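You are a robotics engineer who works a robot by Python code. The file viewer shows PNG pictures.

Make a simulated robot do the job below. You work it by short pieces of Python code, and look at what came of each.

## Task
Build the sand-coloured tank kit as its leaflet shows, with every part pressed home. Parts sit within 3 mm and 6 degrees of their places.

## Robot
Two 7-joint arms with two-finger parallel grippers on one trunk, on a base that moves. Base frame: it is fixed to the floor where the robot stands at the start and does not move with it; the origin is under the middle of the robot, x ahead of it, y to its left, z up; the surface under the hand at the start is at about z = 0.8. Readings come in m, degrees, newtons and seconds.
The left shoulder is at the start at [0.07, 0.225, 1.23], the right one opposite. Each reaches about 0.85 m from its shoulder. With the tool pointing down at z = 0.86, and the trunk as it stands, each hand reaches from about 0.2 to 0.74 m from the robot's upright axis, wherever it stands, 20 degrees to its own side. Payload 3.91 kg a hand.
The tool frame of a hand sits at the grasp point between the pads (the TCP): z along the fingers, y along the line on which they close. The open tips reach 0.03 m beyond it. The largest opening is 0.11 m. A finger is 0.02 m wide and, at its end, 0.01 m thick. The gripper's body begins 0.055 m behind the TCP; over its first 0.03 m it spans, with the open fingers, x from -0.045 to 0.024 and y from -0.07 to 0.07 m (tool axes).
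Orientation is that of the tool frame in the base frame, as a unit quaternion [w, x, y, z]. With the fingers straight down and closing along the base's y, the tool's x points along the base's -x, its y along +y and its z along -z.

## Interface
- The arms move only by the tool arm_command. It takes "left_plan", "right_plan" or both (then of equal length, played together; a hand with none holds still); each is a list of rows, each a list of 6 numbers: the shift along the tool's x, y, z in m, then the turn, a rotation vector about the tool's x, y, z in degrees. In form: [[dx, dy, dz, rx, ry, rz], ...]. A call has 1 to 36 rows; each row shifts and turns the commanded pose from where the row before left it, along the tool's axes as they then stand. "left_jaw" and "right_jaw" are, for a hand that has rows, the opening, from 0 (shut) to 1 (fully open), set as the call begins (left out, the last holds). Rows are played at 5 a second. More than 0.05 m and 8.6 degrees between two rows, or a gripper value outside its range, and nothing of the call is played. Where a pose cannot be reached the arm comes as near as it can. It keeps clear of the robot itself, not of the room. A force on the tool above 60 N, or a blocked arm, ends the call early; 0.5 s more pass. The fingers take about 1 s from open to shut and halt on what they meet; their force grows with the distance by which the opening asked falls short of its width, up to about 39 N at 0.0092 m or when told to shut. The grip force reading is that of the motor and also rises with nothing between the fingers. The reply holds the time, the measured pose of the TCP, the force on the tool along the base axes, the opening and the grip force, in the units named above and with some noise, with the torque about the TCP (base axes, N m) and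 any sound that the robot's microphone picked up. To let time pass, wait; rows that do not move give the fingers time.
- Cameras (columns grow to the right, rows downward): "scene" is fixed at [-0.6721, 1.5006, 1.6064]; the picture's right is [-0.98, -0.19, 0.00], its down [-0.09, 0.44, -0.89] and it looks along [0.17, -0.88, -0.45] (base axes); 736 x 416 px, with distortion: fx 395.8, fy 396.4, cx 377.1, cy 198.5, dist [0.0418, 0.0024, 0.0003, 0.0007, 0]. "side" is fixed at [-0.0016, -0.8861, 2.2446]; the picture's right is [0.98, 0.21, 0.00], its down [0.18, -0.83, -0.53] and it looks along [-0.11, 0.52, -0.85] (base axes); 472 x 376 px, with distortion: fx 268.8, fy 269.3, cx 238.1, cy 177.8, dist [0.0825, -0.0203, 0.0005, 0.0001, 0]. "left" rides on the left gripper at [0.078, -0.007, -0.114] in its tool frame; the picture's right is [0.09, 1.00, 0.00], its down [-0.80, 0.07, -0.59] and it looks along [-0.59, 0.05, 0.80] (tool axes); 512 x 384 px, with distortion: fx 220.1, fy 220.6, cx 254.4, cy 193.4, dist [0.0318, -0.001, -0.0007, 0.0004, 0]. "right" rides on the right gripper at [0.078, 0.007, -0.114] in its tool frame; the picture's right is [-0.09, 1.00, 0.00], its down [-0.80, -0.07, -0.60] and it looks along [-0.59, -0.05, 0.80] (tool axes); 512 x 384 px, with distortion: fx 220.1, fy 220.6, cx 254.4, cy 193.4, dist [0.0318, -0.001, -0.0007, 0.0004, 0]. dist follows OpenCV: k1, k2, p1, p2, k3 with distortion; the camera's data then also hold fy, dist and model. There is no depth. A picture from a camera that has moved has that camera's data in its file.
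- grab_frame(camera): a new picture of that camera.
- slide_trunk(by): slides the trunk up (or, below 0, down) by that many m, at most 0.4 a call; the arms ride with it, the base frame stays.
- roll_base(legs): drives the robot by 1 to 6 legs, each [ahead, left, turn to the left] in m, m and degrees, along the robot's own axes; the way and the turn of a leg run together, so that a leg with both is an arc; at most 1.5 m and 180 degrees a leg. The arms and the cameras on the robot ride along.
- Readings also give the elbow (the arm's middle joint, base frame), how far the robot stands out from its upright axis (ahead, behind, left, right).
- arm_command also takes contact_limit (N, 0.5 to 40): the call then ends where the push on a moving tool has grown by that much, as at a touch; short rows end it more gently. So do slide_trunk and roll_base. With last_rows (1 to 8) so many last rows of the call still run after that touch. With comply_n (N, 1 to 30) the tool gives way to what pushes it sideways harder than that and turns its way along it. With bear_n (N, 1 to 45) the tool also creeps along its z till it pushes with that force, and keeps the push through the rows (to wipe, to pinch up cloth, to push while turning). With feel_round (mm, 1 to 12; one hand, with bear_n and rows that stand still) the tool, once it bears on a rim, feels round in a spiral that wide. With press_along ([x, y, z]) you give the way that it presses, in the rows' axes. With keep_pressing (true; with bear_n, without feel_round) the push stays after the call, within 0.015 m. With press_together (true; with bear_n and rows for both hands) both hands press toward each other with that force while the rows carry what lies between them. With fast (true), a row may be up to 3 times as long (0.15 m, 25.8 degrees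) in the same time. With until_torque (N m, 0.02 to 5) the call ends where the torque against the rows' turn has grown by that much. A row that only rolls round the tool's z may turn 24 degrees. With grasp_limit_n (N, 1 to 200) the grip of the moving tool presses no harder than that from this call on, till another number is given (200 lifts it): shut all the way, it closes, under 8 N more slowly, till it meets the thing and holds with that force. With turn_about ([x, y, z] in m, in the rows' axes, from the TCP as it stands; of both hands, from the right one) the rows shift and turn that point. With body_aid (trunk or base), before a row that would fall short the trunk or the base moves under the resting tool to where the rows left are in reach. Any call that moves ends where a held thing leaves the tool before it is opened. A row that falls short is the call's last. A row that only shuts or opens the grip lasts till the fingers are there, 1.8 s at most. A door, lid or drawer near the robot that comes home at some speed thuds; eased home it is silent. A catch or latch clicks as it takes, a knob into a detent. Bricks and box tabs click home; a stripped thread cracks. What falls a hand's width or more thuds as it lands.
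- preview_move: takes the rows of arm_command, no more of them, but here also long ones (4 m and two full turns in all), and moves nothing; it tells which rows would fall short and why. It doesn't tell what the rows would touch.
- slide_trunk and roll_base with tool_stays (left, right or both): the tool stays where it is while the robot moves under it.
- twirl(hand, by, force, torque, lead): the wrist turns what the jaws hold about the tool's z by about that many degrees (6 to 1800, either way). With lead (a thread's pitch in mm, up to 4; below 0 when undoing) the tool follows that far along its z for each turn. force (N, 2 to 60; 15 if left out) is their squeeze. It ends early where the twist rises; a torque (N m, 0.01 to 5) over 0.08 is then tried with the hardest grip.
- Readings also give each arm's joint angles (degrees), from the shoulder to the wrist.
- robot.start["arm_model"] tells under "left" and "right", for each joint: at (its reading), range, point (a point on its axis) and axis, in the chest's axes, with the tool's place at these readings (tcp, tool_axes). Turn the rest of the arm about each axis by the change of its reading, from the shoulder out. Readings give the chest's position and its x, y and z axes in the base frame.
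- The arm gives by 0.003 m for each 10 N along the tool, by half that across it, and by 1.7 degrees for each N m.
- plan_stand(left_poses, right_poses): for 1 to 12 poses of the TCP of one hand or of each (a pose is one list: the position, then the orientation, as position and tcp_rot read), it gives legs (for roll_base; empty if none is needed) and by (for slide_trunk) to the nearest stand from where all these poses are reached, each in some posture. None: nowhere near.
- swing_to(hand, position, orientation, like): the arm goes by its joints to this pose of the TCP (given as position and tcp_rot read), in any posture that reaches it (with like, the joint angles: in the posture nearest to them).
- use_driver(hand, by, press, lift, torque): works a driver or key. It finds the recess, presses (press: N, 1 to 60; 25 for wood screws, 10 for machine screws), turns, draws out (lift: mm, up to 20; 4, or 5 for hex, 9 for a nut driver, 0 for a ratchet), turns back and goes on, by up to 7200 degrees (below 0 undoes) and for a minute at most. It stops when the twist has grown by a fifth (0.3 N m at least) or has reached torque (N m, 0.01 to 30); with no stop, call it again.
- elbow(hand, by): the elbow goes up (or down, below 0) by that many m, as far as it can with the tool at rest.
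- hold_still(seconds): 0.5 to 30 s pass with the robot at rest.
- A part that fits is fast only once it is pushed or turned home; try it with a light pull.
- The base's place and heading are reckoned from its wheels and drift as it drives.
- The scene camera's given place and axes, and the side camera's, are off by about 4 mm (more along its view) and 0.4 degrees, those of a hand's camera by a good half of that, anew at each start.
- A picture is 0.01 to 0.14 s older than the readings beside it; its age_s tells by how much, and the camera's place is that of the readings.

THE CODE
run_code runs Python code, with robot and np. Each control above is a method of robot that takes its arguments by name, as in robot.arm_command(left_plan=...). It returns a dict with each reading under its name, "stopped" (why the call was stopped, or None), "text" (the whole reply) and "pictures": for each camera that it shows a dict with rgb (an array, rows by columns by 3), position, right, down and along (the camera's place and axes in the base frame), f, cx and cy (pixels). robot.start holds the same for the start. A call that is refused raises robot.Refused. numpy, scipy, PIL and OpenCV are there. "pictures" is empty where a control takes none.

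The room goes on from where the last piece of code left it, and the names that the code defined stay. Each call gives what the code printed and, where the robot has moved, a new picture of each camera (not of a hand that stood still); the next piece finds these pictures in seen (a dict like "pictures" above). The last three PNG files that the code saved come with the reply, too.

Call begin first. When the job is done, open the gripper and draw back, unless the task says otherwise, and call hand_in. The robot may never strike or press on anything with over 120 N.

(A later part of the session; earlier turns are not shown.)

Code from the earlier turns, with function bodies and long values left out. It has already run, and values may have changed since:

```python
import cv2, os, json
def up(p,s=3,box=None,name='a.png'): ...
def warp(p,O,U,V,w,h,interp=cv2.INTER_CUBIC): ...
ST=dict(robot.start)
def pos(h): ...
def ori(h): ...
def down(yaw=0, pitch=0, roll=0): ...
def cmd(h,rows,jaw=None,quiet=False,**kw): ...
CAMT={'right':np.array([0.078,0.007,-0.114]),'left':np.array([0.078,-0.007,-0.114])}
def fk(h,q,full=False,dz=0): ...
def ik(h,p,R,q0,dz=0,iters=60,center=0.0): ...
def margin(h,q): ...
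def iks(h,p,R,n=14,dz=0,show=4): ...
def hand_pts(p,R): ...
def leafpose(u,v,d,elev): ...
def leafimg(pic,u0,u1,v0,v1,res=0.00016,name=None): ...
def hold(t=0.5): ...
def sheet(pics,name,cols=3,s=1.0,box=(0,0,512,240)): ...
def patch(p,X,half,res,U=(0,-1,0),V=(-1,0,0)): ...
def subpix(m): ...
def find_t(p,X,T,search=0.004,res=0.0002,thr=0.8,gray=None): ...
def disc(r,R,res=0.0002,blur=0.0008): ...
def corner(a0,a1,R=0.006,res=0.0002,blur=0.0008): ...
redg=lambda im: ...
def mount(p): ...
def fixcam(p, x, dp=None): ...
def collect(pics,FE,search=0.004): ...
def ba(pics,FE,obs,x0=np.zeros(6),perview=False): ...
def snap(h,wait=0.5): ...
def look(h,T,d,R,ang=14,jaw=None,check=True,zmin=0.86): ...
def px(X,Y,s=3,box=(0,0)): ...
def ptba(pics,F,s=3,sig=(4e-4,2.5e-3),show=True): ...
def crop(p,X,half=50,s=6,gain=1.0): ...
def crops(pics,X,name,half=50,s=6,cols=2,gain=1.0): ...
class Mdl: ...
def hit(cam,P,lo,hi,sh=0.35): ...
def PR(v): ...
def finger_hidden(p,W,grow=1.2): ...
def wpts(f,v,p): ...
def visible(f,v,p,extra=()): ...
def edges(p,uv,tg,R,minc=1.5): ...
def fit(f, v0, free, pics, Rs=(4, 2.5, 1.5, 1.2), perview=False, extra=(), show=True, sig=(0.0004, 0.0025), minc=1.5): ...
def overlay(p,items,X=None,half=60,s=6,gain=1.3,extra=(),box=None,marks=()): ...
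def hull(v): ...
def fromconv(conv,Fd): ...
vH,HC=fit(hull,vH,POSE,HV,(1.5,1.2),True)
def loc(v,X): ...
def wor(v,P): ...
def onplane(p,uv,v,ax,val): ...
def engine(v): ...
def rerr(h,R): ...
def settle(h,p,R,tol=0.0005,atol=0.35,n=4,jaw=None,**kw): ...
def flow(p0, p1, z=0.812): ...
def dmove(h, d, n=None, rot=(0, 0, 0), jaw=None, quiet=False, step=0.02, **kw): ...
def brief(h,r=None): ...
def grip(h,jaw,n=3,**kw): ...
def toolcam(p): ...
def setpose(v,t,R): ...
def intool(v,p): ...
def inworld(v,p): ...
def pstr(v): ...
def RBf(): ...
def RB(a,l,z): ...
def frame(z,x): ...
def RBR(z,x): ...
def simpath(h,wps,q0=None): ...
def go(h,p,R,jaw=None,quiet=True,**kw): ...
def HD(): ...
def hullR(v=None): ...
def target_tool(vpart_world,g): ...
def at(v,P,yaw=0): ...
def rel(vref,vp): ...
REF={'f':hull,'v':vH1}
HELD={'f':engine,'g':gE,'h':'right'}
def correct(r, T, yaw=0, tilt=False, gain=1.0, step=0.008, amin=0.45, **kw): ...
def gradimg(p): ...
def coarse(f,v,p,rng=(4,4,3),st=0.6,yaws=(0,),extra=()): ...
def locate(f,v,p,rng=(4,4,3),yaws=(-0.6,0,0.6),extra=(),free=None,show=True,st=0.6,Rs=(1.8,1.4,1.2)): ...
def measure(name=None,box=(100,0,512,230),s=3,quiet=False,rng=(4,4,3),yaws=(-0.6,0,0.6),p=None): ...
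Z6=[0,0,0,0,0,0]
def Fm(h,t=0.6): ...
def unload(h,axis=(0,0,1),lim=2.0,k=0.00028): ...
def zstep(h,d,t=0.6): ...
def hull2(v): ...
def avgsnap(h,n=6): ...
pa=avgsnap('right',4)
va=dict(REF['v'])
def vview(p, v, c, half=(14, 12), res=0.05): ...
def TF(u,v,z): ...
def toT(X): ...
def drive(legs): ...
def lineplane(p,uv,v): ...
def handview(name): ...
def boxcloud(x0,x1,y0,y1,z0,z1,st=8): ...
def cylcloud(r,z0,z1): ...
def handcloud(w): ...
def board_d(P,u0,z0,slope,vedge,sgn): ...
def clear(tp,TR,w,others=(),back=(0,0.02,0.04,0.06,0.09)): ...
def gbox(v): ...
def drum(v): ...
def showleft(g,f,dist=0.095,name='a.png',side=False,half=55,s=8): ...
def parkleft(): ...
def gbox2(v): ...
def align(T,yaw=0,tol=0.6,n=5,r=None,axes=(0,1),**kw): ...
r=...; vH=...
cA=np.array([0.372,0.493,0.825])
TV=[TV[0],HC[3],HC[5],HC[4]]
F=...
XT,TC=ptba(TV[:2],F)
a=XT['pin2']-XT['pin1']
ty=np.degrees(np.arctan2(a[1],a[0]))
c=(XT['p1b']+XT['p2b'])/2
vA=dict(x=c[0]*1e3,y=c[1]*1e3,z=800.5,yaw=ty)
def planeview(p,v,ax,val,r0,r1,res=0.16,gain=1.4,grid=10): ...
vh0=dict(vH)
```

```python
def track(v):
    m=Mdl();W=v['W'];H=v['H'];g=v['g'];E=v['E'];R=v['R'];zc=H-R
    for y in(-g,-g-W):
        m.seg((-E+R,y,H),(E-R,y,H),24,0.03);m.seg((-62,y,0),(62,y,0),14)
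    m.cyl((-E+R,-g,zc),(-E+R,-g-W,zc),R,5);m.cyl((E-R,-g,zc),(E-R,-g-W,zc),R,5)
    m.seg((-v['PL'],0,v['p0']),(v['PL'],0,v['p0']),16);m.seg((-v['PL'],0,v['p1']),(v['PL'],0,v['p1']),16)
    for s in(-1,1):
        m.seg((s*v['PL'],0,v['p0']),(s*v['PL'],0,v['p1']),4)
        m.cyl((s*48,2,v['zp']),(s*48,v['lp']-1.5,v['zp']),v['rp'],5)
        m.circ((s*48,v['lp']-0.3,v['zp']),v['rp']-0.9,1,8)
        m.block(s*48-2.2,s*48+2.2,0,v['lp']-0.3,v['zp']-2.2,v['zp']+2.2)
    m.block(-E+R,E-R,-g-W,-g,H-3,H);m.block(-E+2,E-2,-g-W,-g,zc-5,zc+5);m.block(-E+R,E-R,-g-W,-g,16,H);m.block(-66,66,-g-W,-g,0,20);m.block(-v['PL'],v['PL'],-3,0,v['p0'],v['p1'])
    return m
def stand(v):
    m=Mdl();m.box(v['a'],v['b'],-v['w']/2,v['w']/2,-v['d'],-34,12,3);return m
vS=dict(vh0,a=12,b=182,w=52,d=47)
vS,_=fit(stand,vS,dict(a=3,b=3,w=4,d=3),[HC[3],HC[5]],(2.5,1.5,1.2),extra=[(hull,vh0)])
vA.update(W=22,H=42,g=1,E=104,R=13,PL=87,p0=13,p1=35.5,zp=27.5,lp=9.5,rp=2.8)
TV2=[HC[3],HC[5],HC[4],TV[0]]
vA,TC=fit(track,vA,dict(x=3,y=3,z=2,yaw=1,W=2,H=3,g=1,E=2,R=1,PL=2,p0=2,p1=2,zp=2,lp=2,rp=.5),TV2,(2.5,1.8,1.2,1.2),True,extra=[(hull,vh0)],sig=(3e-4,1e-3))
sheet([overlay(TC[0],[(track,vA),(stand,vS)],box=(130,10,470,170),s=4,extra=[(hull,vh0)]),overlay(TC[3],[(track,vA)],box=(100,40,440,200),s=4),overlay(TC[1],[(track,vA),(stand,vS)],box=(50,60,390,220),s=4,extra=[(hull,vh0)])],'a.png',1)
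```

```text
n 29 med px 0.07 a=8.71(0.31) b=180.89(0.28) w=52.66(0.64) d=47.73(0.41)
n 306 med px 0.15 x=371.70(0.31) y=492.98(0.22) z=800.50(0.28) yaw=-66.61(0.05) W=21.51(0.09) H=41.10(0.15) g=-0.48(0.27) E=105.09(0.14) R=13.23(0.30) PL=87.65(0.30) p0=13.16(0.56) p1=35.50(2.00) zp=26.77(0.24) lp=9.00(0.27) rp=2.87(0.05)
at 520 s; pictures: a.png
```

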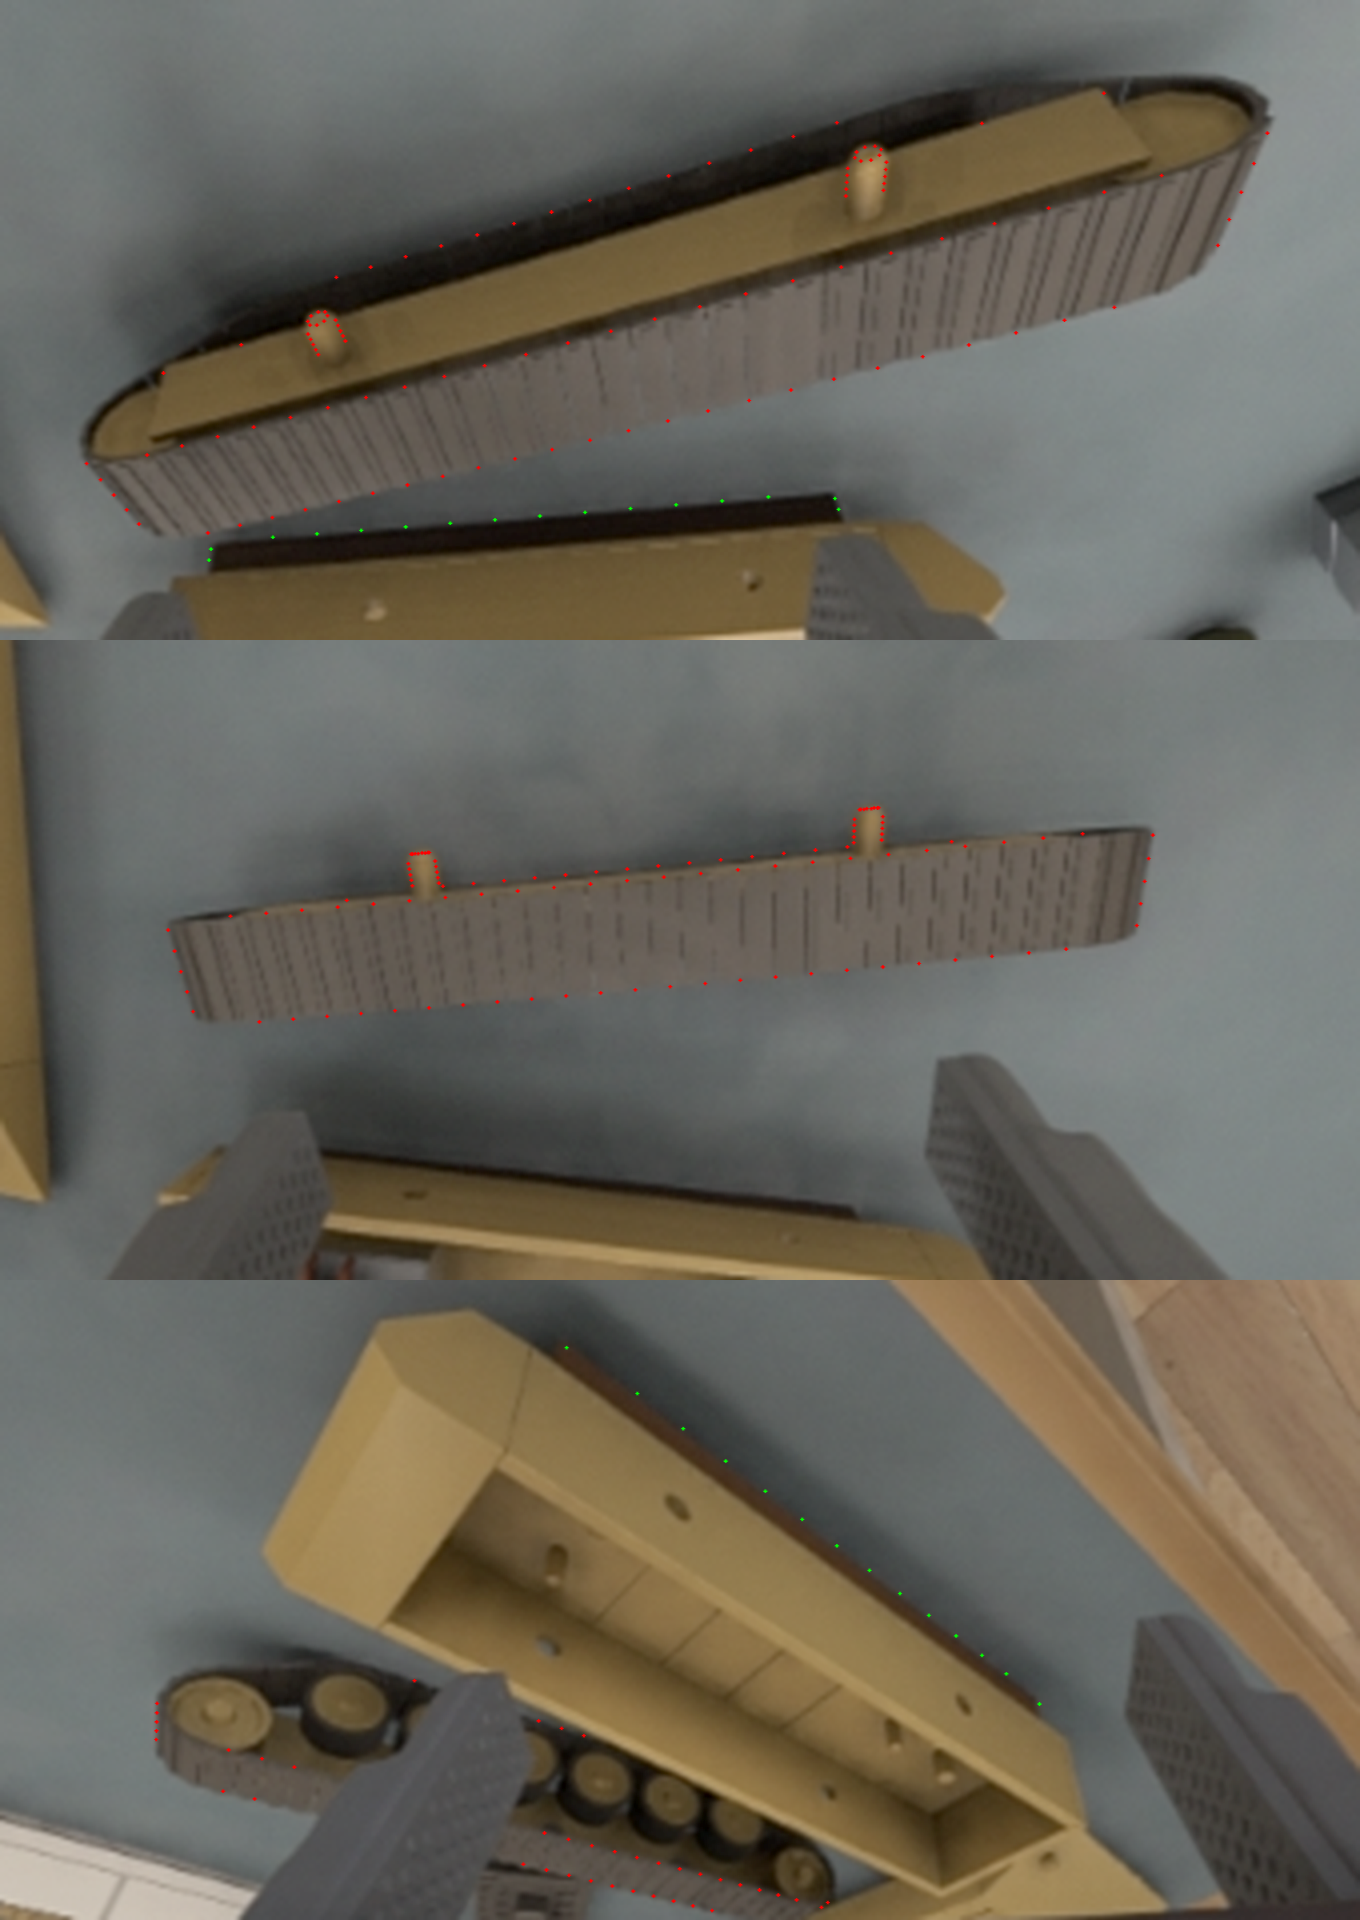

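```python
vA.update(g=1.0)
go('right',pos('right')+TF(-0.03,-0.06,0.02),down(vA['yaw']+270))
E1=look('right',wor(vA,(65,-26,30)),0.18,down(vA['yaw']+270,-12),ang=10,zmin=0.858)
go('right',pos('right')+[0,0,0.03],down(vA['yaw']+270))
E2=look('right',wor(vA,(70,-8,30)),0.19,down(vA['yaw']+360,-25),ang=8,zmin=0.85)
go('right',pos('right')+[0,0,0.03],ori('right'))
E3=look('right',wor(vA,(70,-8,30)),0.19,down(vA['yaw']+360,-15,-35),ang=8,zmin=0.85)
Es=[p for p in(E1,E2,E3) if p is not None]
crops(Es,wor(vA,(75,-10,28)),'a.png',65,6,2,1.5)
```

```text
too low 0.8512362639850104
too low 0.8444945736857218
too low 0.8173633621341233
Traceback (most recent call last):
  File "code64", line 10, in <module>
    crops(Es,wor(vA,(75,-10,28)),'a.png',65,6,2,1.5)
    ~~~~~^^^^^^^^^^^^^^^^^^^^^^^^^^^^^^^^^^^^^^^^^^^
  File "code20", line 20, in crops
    cs=[crop(p,X,half,s,gain) for p in pics];sheet([c[0] for c in cs],name,cols)
                                             ~~~~~^^^^^^^^^^^^^^^^^^^^^^^^^^^^^^
  File "code12", line 15, in sheet
    im=np.vstack([np.hstack(ims[i:i+cols]) for i in range(0,len(ims),cols)])
ValueError: need at least one array to concatenate
at 523 s; pictures: scene, right, side
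```

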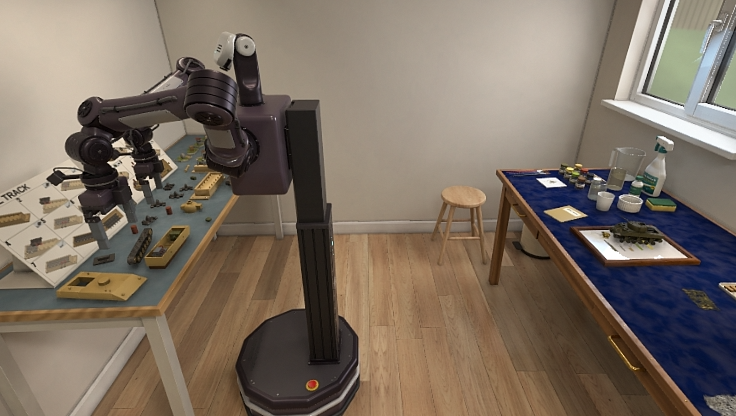

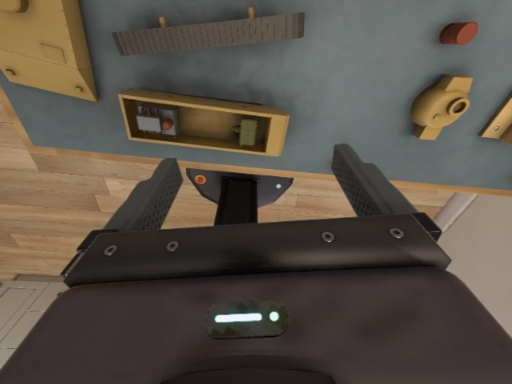

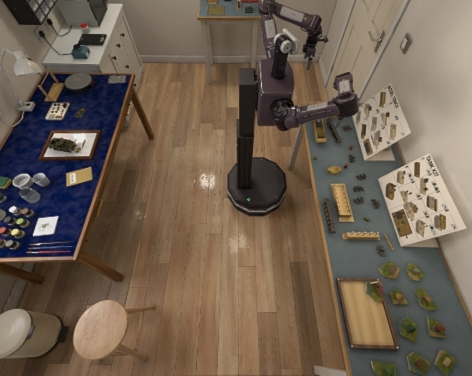

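```python
def camto(h,c,R,jaw=None,zmin=0.86):
    p=np.array(c)-R@CAMT[h];hp=hand_pts(p,R)
    assert hp[:,2].min()>zmin,hp[:,2].min()
    go(h,p,R,jaw);return snap(h)
Ra=down(vA['yaw']+360,-8)
go('right',wor(vA,(110,-20,160)),Ra)
E1=camto('right',wor(vA,(55,-24,215)),Ra,jaw=1)
E2=camto('right',wor(vA,(55,-130,218)),Ra)
E3=camto('right',wor(vA,(55,70,218)),Ra)
Es=[E1,E2,E3]
vA2,cs=fit(track,vA,dict(x=3,y=3,z=1,yaw=1,W=2,H=1,g=1,E=2,zp=2,lp=2),Es,(2.5,1.8,1.2,1.2),True)
crops(cs,wor(vA,(75,-10,28)),'a.png',55,5,3,1.5)
sheet([planeview(cs[0],vA2,2,28,(20,120),(-35,20),0.08),planeview(cs[1],vA2,1,-22.5,(20,120),(-5,50),0.08)],'b.png',1)
```

```text
n 137 med px 0.12 x=371.30(0.33) y=491.63(0.28) z=800.80(0.56) yaw=-66.63(0.12) W=20.94(0.10) H=41.44(0.27) g=-0.31(0.11) E=104.47(0.17) zp=28.31(0.34) lp=9.23(0.15)
at 532 s; pictures: scene, right, side, a.png, b.png
```

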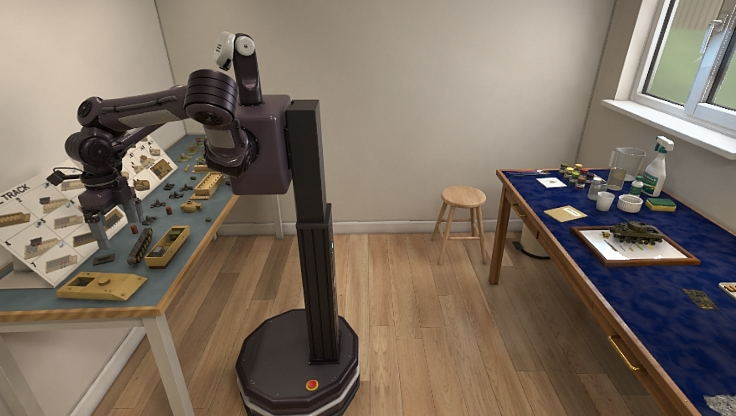

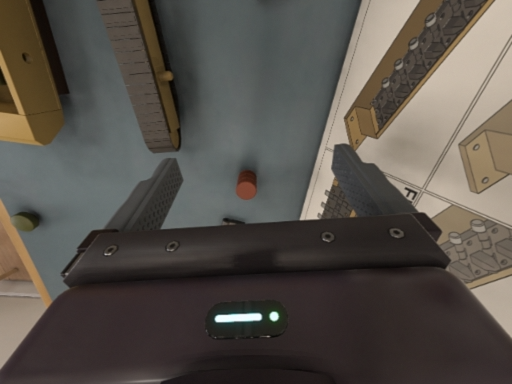

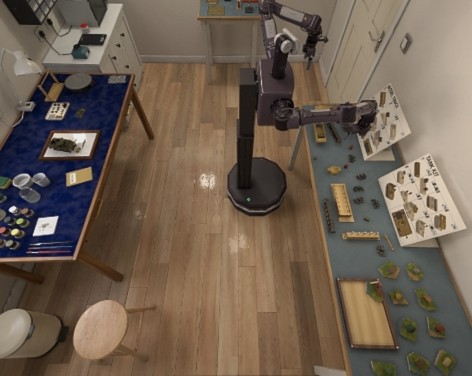

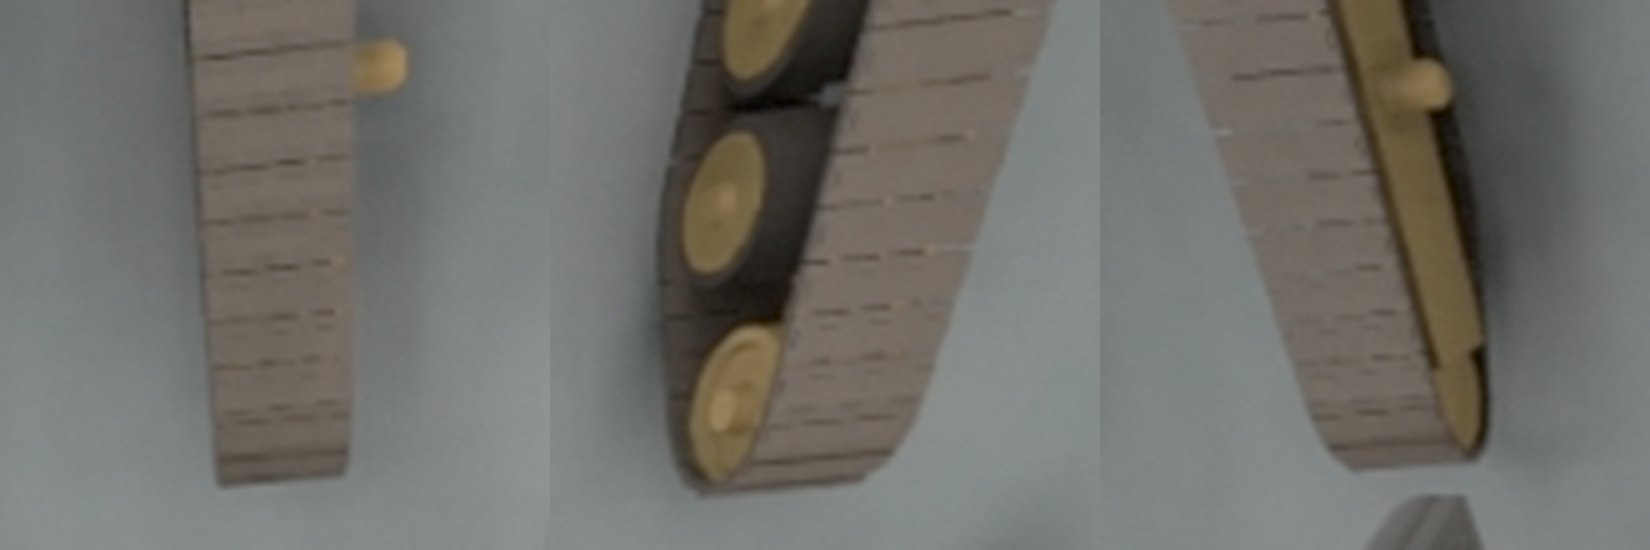

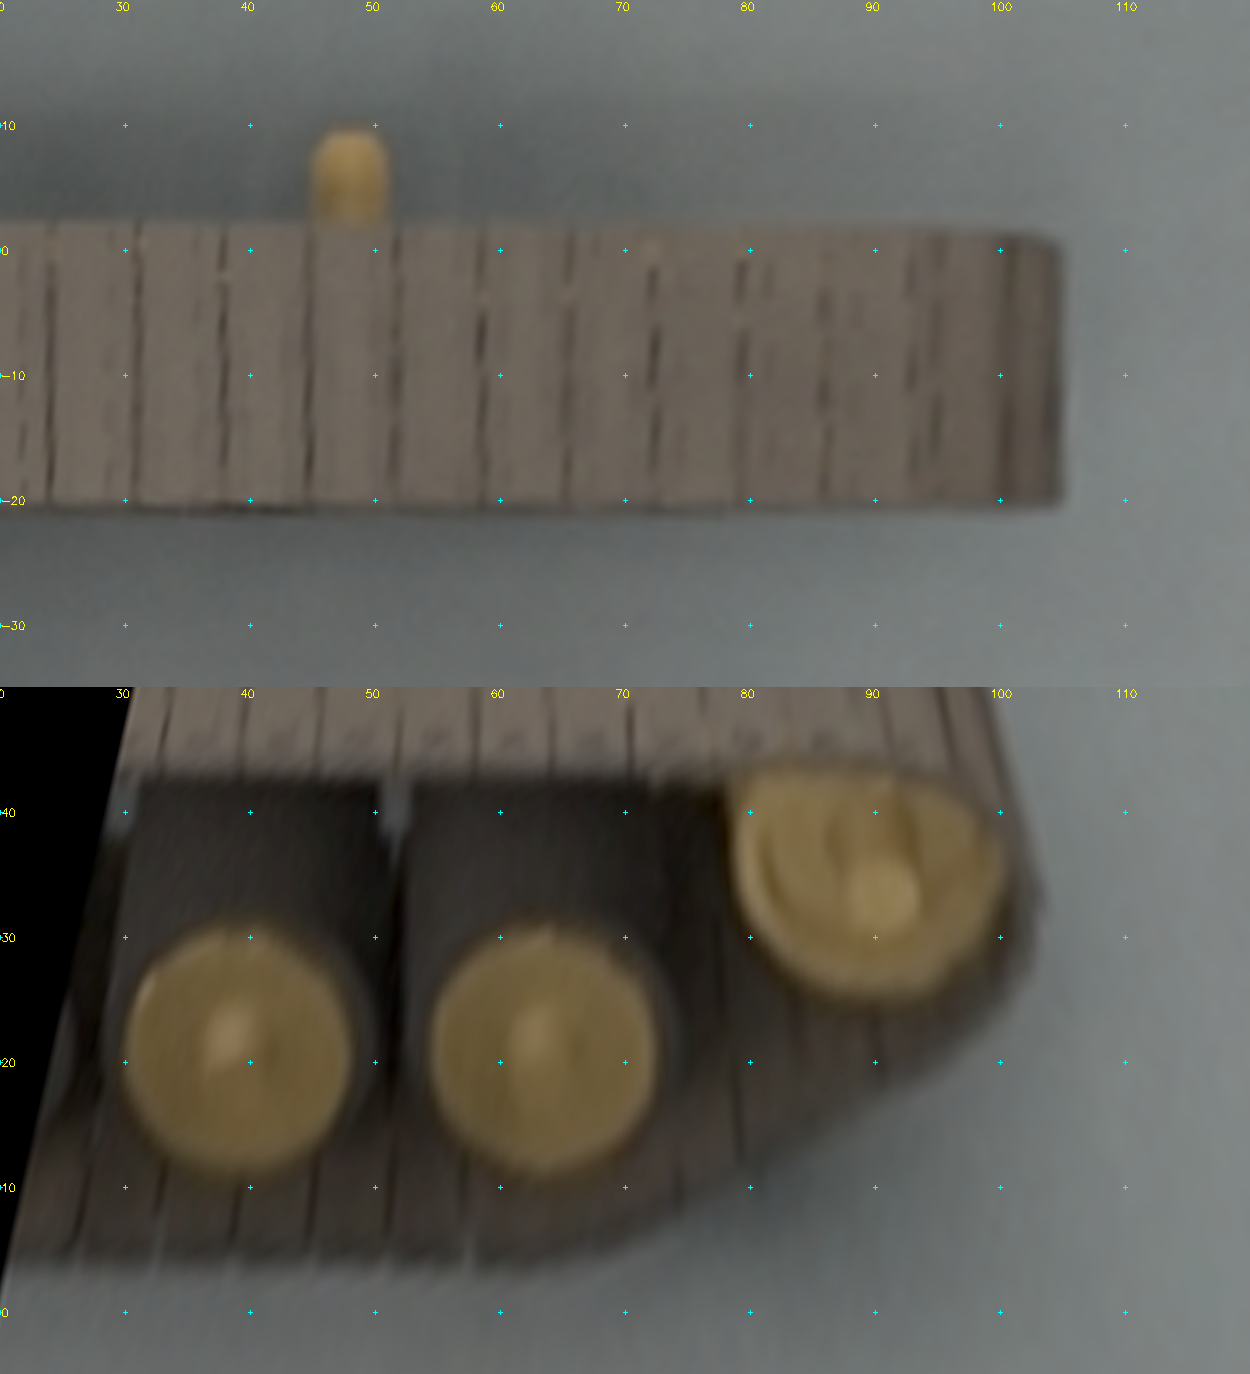

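```python
vA=dict(vA2,W=21,H=41.3,g=0.4,zp=27.6,lp=9.0,E=104.7,y=vA2['y']);
go('right',wor(vA,(30,-30,160)),down(vA['yaw']+360))
Rg=down(vA['yaw']+180)
go('right',wor(vA,(0,-10.5,150)),down(vA['yaw']+270),jaw=0.04/0.11)
go('right',wor(vA,(0,-10.5,130)),Rg)
go('right',wor(vA,(0,-10.5,85)),Rg,step=0.01)
p=snap('right');v=locate(track,vA,p,(4,4,1.5),(-1,-0.5,0,0.5,1),free=dict(x=3,y=3,z=1,yaw=1));print(pstr(intool(v,p)))
c=wor(v,(0,-10.5,0));c[2]=0.801+0.020+0.030
go('right',c,down(v['yaw']+180),contact_limit=4,step=0.005)
p0=snap('right');v0=locate(track,v,p0,(3,3,1.5),(-0.5,0,0.5),free=dict(x=3,y=3,z=1,yaw=1));print(pstr(intool(v0,p0)))
grip('right',0.0,8,grasp_limit_n=10)
p=snap('right');v=locate(track,v0,p,(3,3,1),(-1,-0.5,0,0.5,1),free=dict(x=3,y=3,z=1,yaw=1,roll=3));print(pstr(intool(v,p)))
sheet([overlay(q,[(track,w)],box=(160,0,360,230),s=4,gain=1.5) for q,w in((p0,v0),(p,v))],'a.png',2)
```

```text
n 85 med px 0.21 x=372.51(0.06) y=493.65(0.10) z=800.12(0.29) yaw=-66.74(0.08)
x=-1.15 y=-11.79 z=88.11 yaw=0.31 pitch=-0.29 roll=179.86
n 60 med px 0.17 x=372.75(0.08) y=492.69(0.09) z=799.83(0.25) yaw=-66.87(0.11)
x=0.27 y=-10.39 z=49.00 yaw=0.39 pitch=0.15 roll=179.80
right p=[0.3636 0.4878 0.8489] z=[-0.001  0.003 -1.   ] yaw=113.6 F=[0.9, -0.3, -0.1] M=[0.01, 0.01, 0.0] w=0.0204 gf=10.2
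n 40 med px 0.11 x=372.18(0.13) y=492.21(0.12) z=799.73(0.45) yaw=-66.48(0.17) roll=-1.76(0.21)
x=-0.47 y=-9.69 z=49.17 yaw=0.02 pitch=0.12 roll=178.21
at 549 s; pictures: scene, right, side, a.png
```

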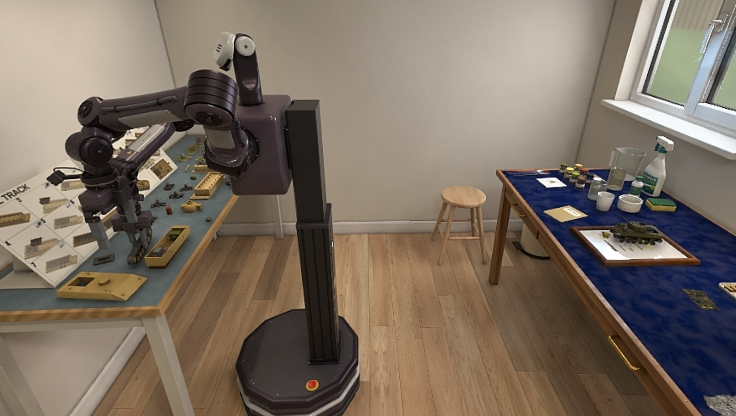

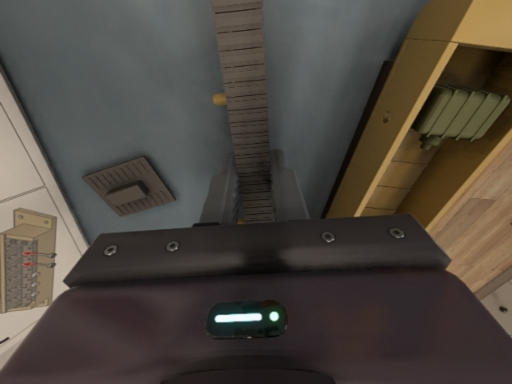

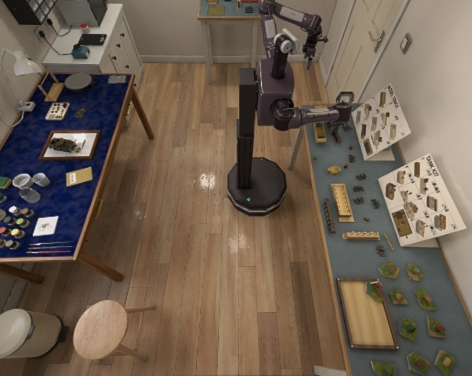

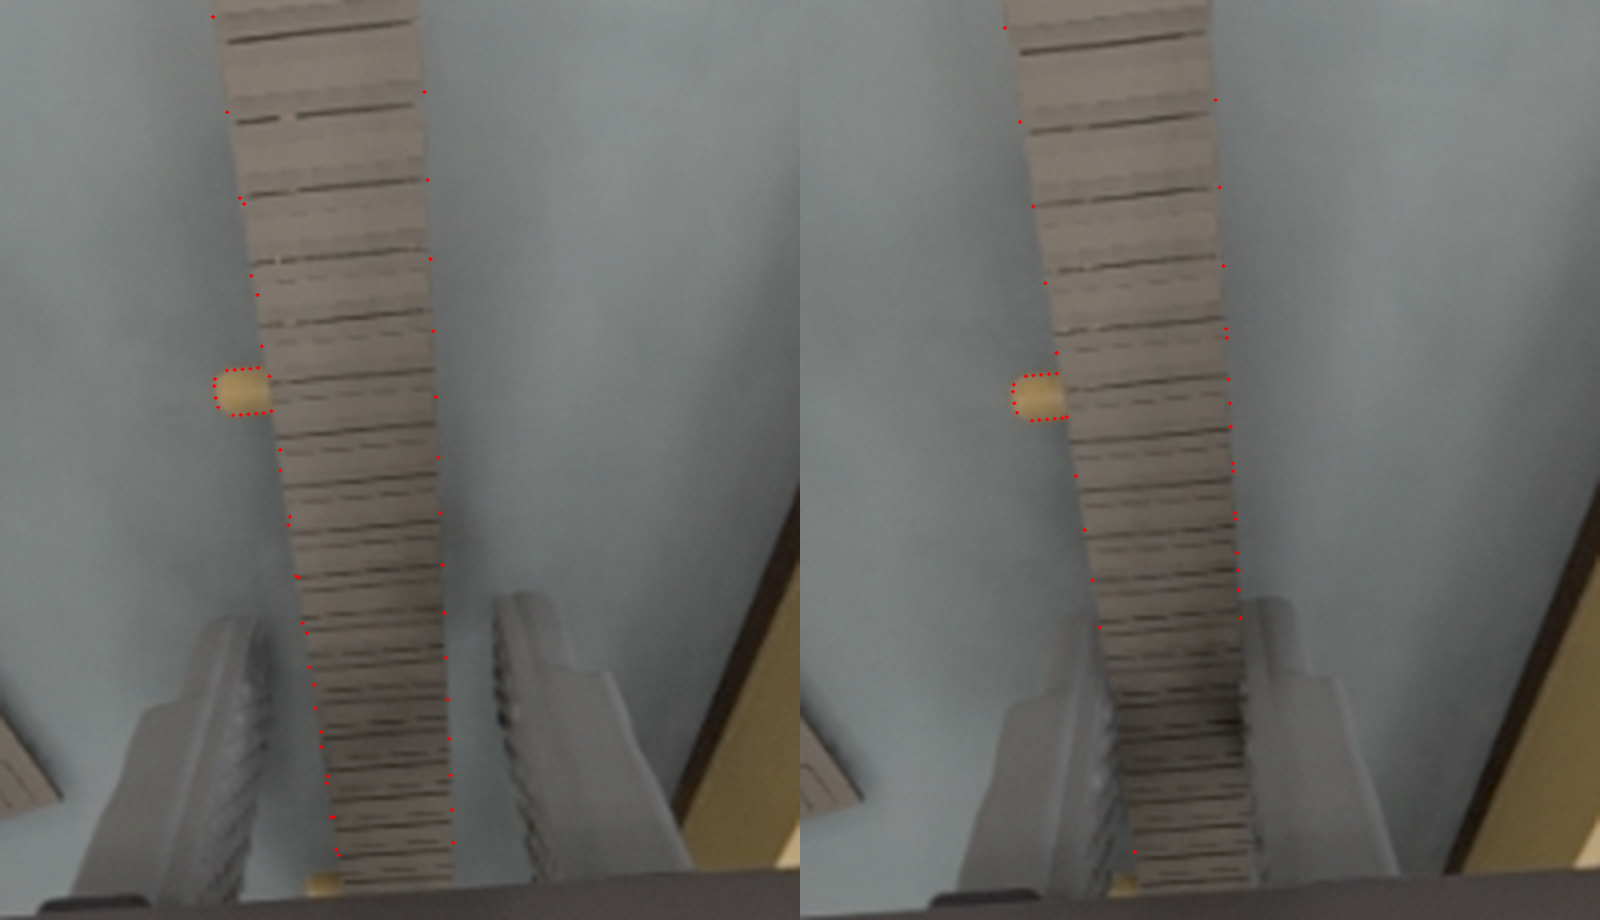

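```python
gT=intool(v,p);gT.update(roll=180,y=-10.3,yaw=0,pitch=0)
grip('right',0.0,3,grasp_limit_n=20)
dmove('right',(0,0,0.02),8,quiet=True);dmove('right',(0,0,0.10),5,quiet=True)
print('weight',Fm('right',4.0))
go('right',RB(0.42,-0.07,1.10),down(HD()+180))
go('left',RB(0.40,0.28,1.10),RBR((0,-1,0),(1,0,0)))
go('left',RB(0.40,0.025,1.078),RBR((0,-1,0),(1,0,0)))
pl=avgsnap('left',3);pr=snap('right',0);vw=inworld(gT,pr)
v1=coarse(track,vw,pl,(6,6,6),0.8)
vt,_=fit(track,v1,dict(x=3,y=3,z=3,yaw=1,pitch=1,roll=1,H=1,p0=2,p1=2,zp=2,PL=2),[pl],(2.5,1.8,1.2))
sheet([planeview(pl,vt,1,0,(-120,120),(-10,55)),planeview(pl,vt,1,9,(-120,120),(-10,55))],'a.png',1)
```

```text
right p=[0.3637 0.4879 0.8487] z=[-0.001  0.003 -1.   ] yaw=113.6 F=[0.2, -1.0, 1.4] M=[0.01, 0.0, -0.04] w=0.0198 gf=18.1
weight [ 0.1   0.14 -0.37]
n 93 med px 0.14 x=312.83(0.16) y=373.47(0.86) z=1052.20(0.13) yaw=11.73(0.60) pitch=0.04(0.06) roll=-0.26(0.92) H=41.64(0.19) p0=13.64(0.13) p1=35.34(0.19) zp=27.54(0.23) PL=86.81(0.64)
at 567 s; pictures: scene, right, left, side, a.png
```

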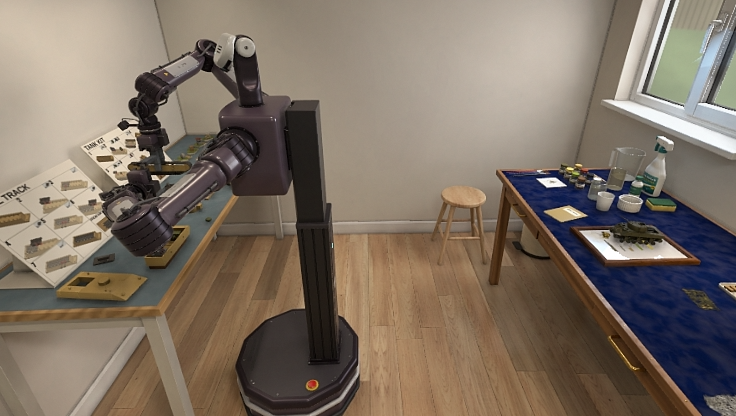

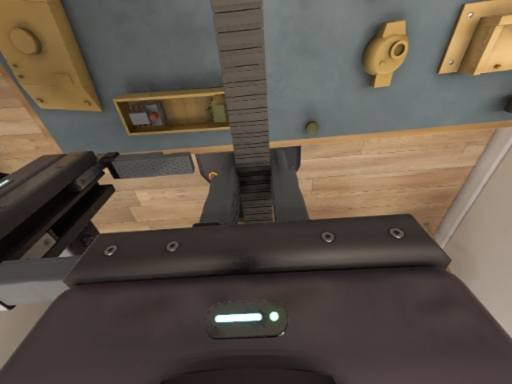

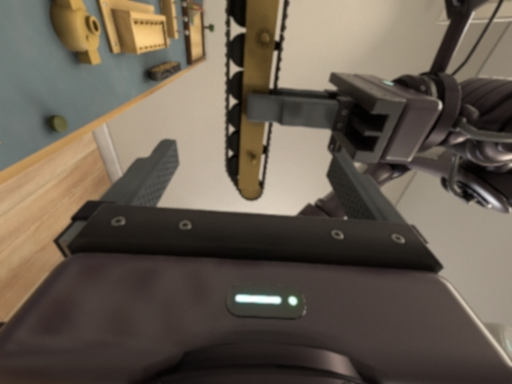

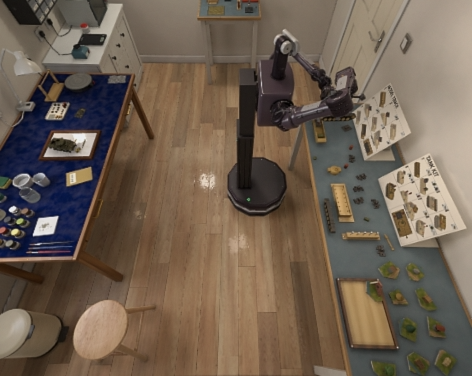

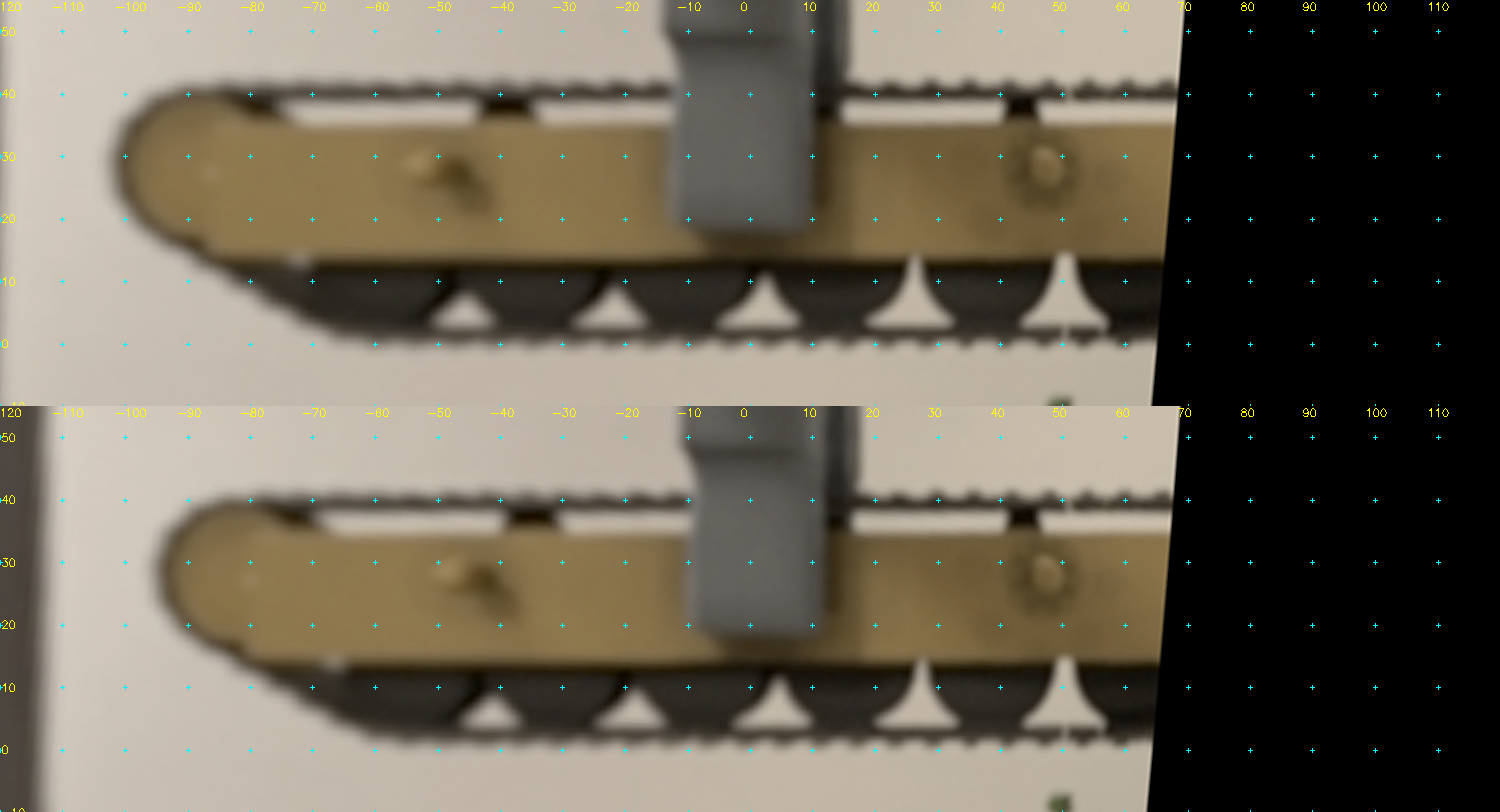

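```python
go('left',RB(0.40,0.12,1.078),ori('left'))
parkleft()
vA.update(H=41.6,zp=28.0,p0=13.6,p1=35.3,PL=87.3);gT.update(H=41.6,zp=28.0,p0=13.6,p1=35.3,PL=87.3)
p=snap('right');gT,_=fit(track,gT,dict(x=1,y=1,z=0.5,yaw=0.5,pitch=0.3,roll=1),[toolcam(p)],(2,1.5,1.2))
HELD.update(f=track,g=gT,h='right');REF.update(f=hull,v=vH,z=846.8)
vH=dict(vH,pitch=0,roll=0,z=846.8)
tp,TR=target_tool(at(vH,(104,50,10),180),dict(gT,roll=180,pitch=0))
go('right',[tp[0],tp[1],1.02],TR)
go('right',tp,TR)
r=measure(rng=(5,5,3))
correct(r,(104,46,-25),180,contact_limit=3);r=measure(quiet=True)
correct(r,(104,44,-38),180,contact_limit=3,step=0.003);r=measure('a.png',box=(0,0,512,230))
```

```text
n 34 med px 0.11 x=-0.68(0.17) y=-10.45(0.44) z=49.45(0.35) yaw=0.06(0.10) pitch=-0.09(0.27) roll=179.03(0.61)
n 103 med px 0.09 x=244.93(0.19) y=571.67(0.60) z=846.44(0.26) yaw=-78.85(0.08) pitch=-0.01(0.16) roll=0.06(0.13)
  part in ref: x=102.53 y=50.08 z=9.82 yaw=-179.71 pitch=0.22 roll=-1.11 F [-1.0, -0.9, -0.2]
  part in ref: x=103.39 y=48.46 z=-24.23 yaw=-179.70 pitch=0.19 roll=-1.14 F [0.5, 0.4, -0.9]
n 77 med px 0.06 x=243.09(0.59) y=575.98(2.94) z=846.91(0.18) yaw=-78.84(0.10) pitch=-0.02(0.15) roll=0.02(0.11)
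  part in ref: x=108.72 y=43.53 z=-38.45 yaw=-179.74 pitch=0.12 roll=-1.13 F [0.5, -0.5, -1.1]
at 582 s; pictures: scene, right, left, side, a.png
```

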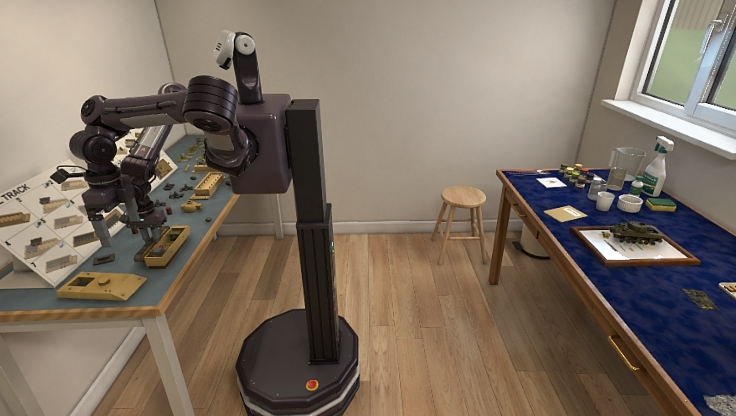

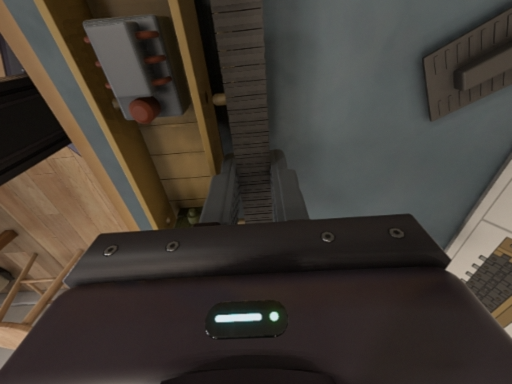

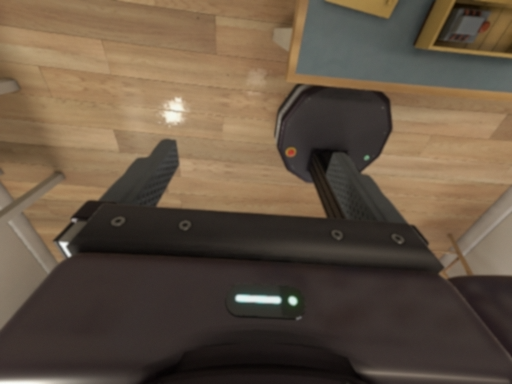

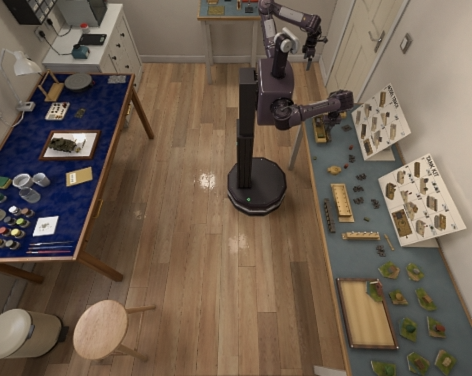

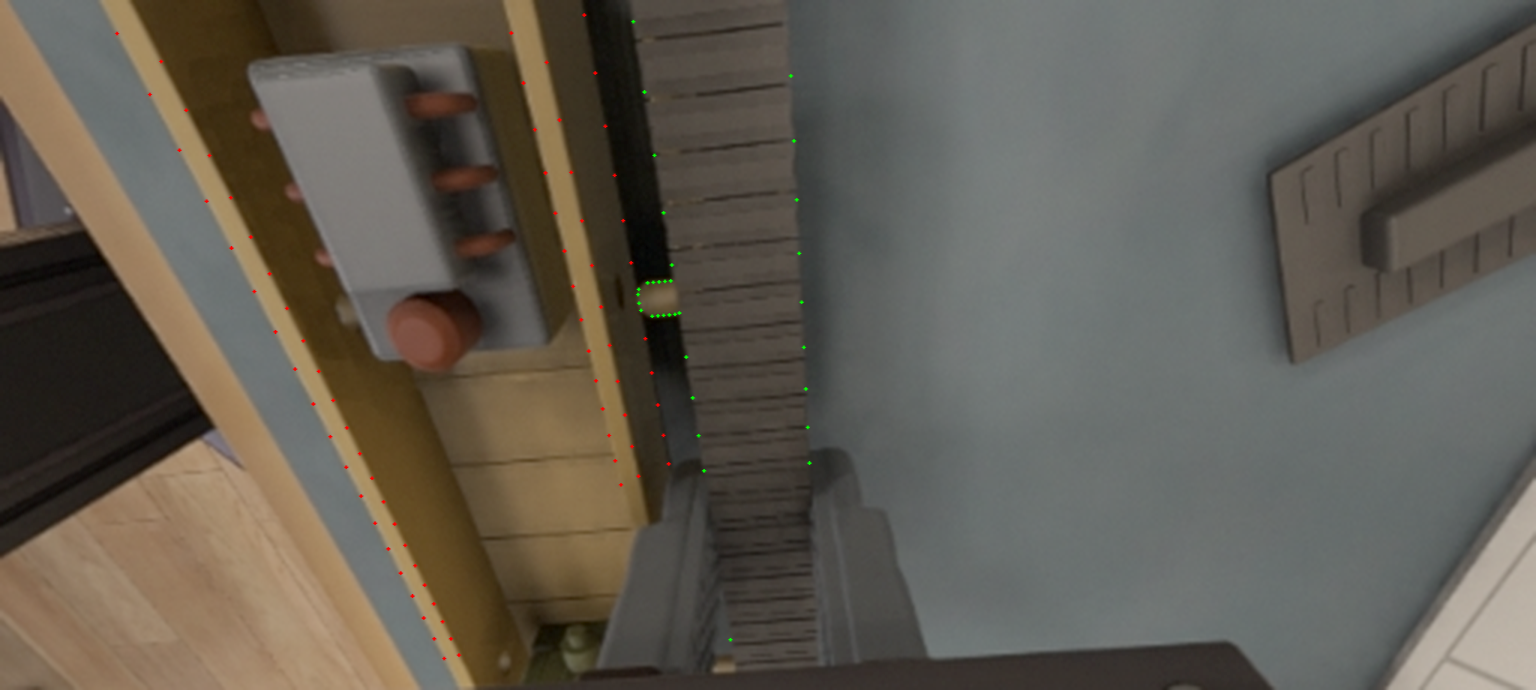

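```python
def hullE(v):
    m=hull(v)
    m.box(19.05,60.95,-16.1,16.1,-19,-5.3,7,0,False);m.box(20.6,47.2,-8.6,8.6,-5.3,8.9,6,0,False);m.block(49,61,-6,6,-5,9);m.block(19,61,-14.5,14.5,-31,-19)
    m.block(149,171,-18,18,-31,-3);m.block(138,149,-5,5,-19,-9)
    for x in(56,152):
        for y in(-29,-25,25,29): m.circ((x,y,-16.5),3.2,1,8)
    return m
REF.update(f=hullE,v=dict(vH))
r=measure(rng=(5,5,2))
correct(r,(104,43.5,-43),180,contact_limit=3,step=0.002);r=measure(quiet=True)
dmove('right',(0,0,-0.008),8,contact_limit=3);r=measure('a.png',box=(0,0,512,230))
```

```text
n 135 med px 0.08 x=243.99(0.08) y=571.94(0.05) z=846.92(0.15) yaw=-78.88(0.06) pitch=0.03(0.10) roll=0.00(0.09)
  part in ref: x=104.62 y=43.71 z=-38.24 yaw=-179.71 pitch=0.17 roll=-1.16 F [0.6, 0.0, 0.1]
  part in ref: x=103.38 y=42.81 z=-43.38 yaw=-179.70 pitch=0.16 roll=-1.16 F [0.9, 0.6, 0.1]
right p=[0.3152 0.4811 0.8502] z=[ 0.002 -0.001 -1.   ] yaw=281.0 F=[0.2, 0.2, -0.2] M=[0.03, 0.0, 0.02] w=0.0198 gf=17.8 | stopped in row 6 (right hand): the force on the tool changed by as much as was asked; the commanded pose now lies on the row's line, as far along as the tool got
n 128 med px 0.15 x=243.60(0.09) y=571.03(0.06) z=846.88(0.15) yaw=-78.93(0.09) pitch=-0.05(0.13) roll=-0.08(0.09)
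  part in ref: x=102.77 y=42.74 z=-46.18 yaw=179.88 pitch=0.19 roll=-1.18 F [0.8, -0.5, -1.3]
at 587 s; pictures: scene, right, side, a.png
```

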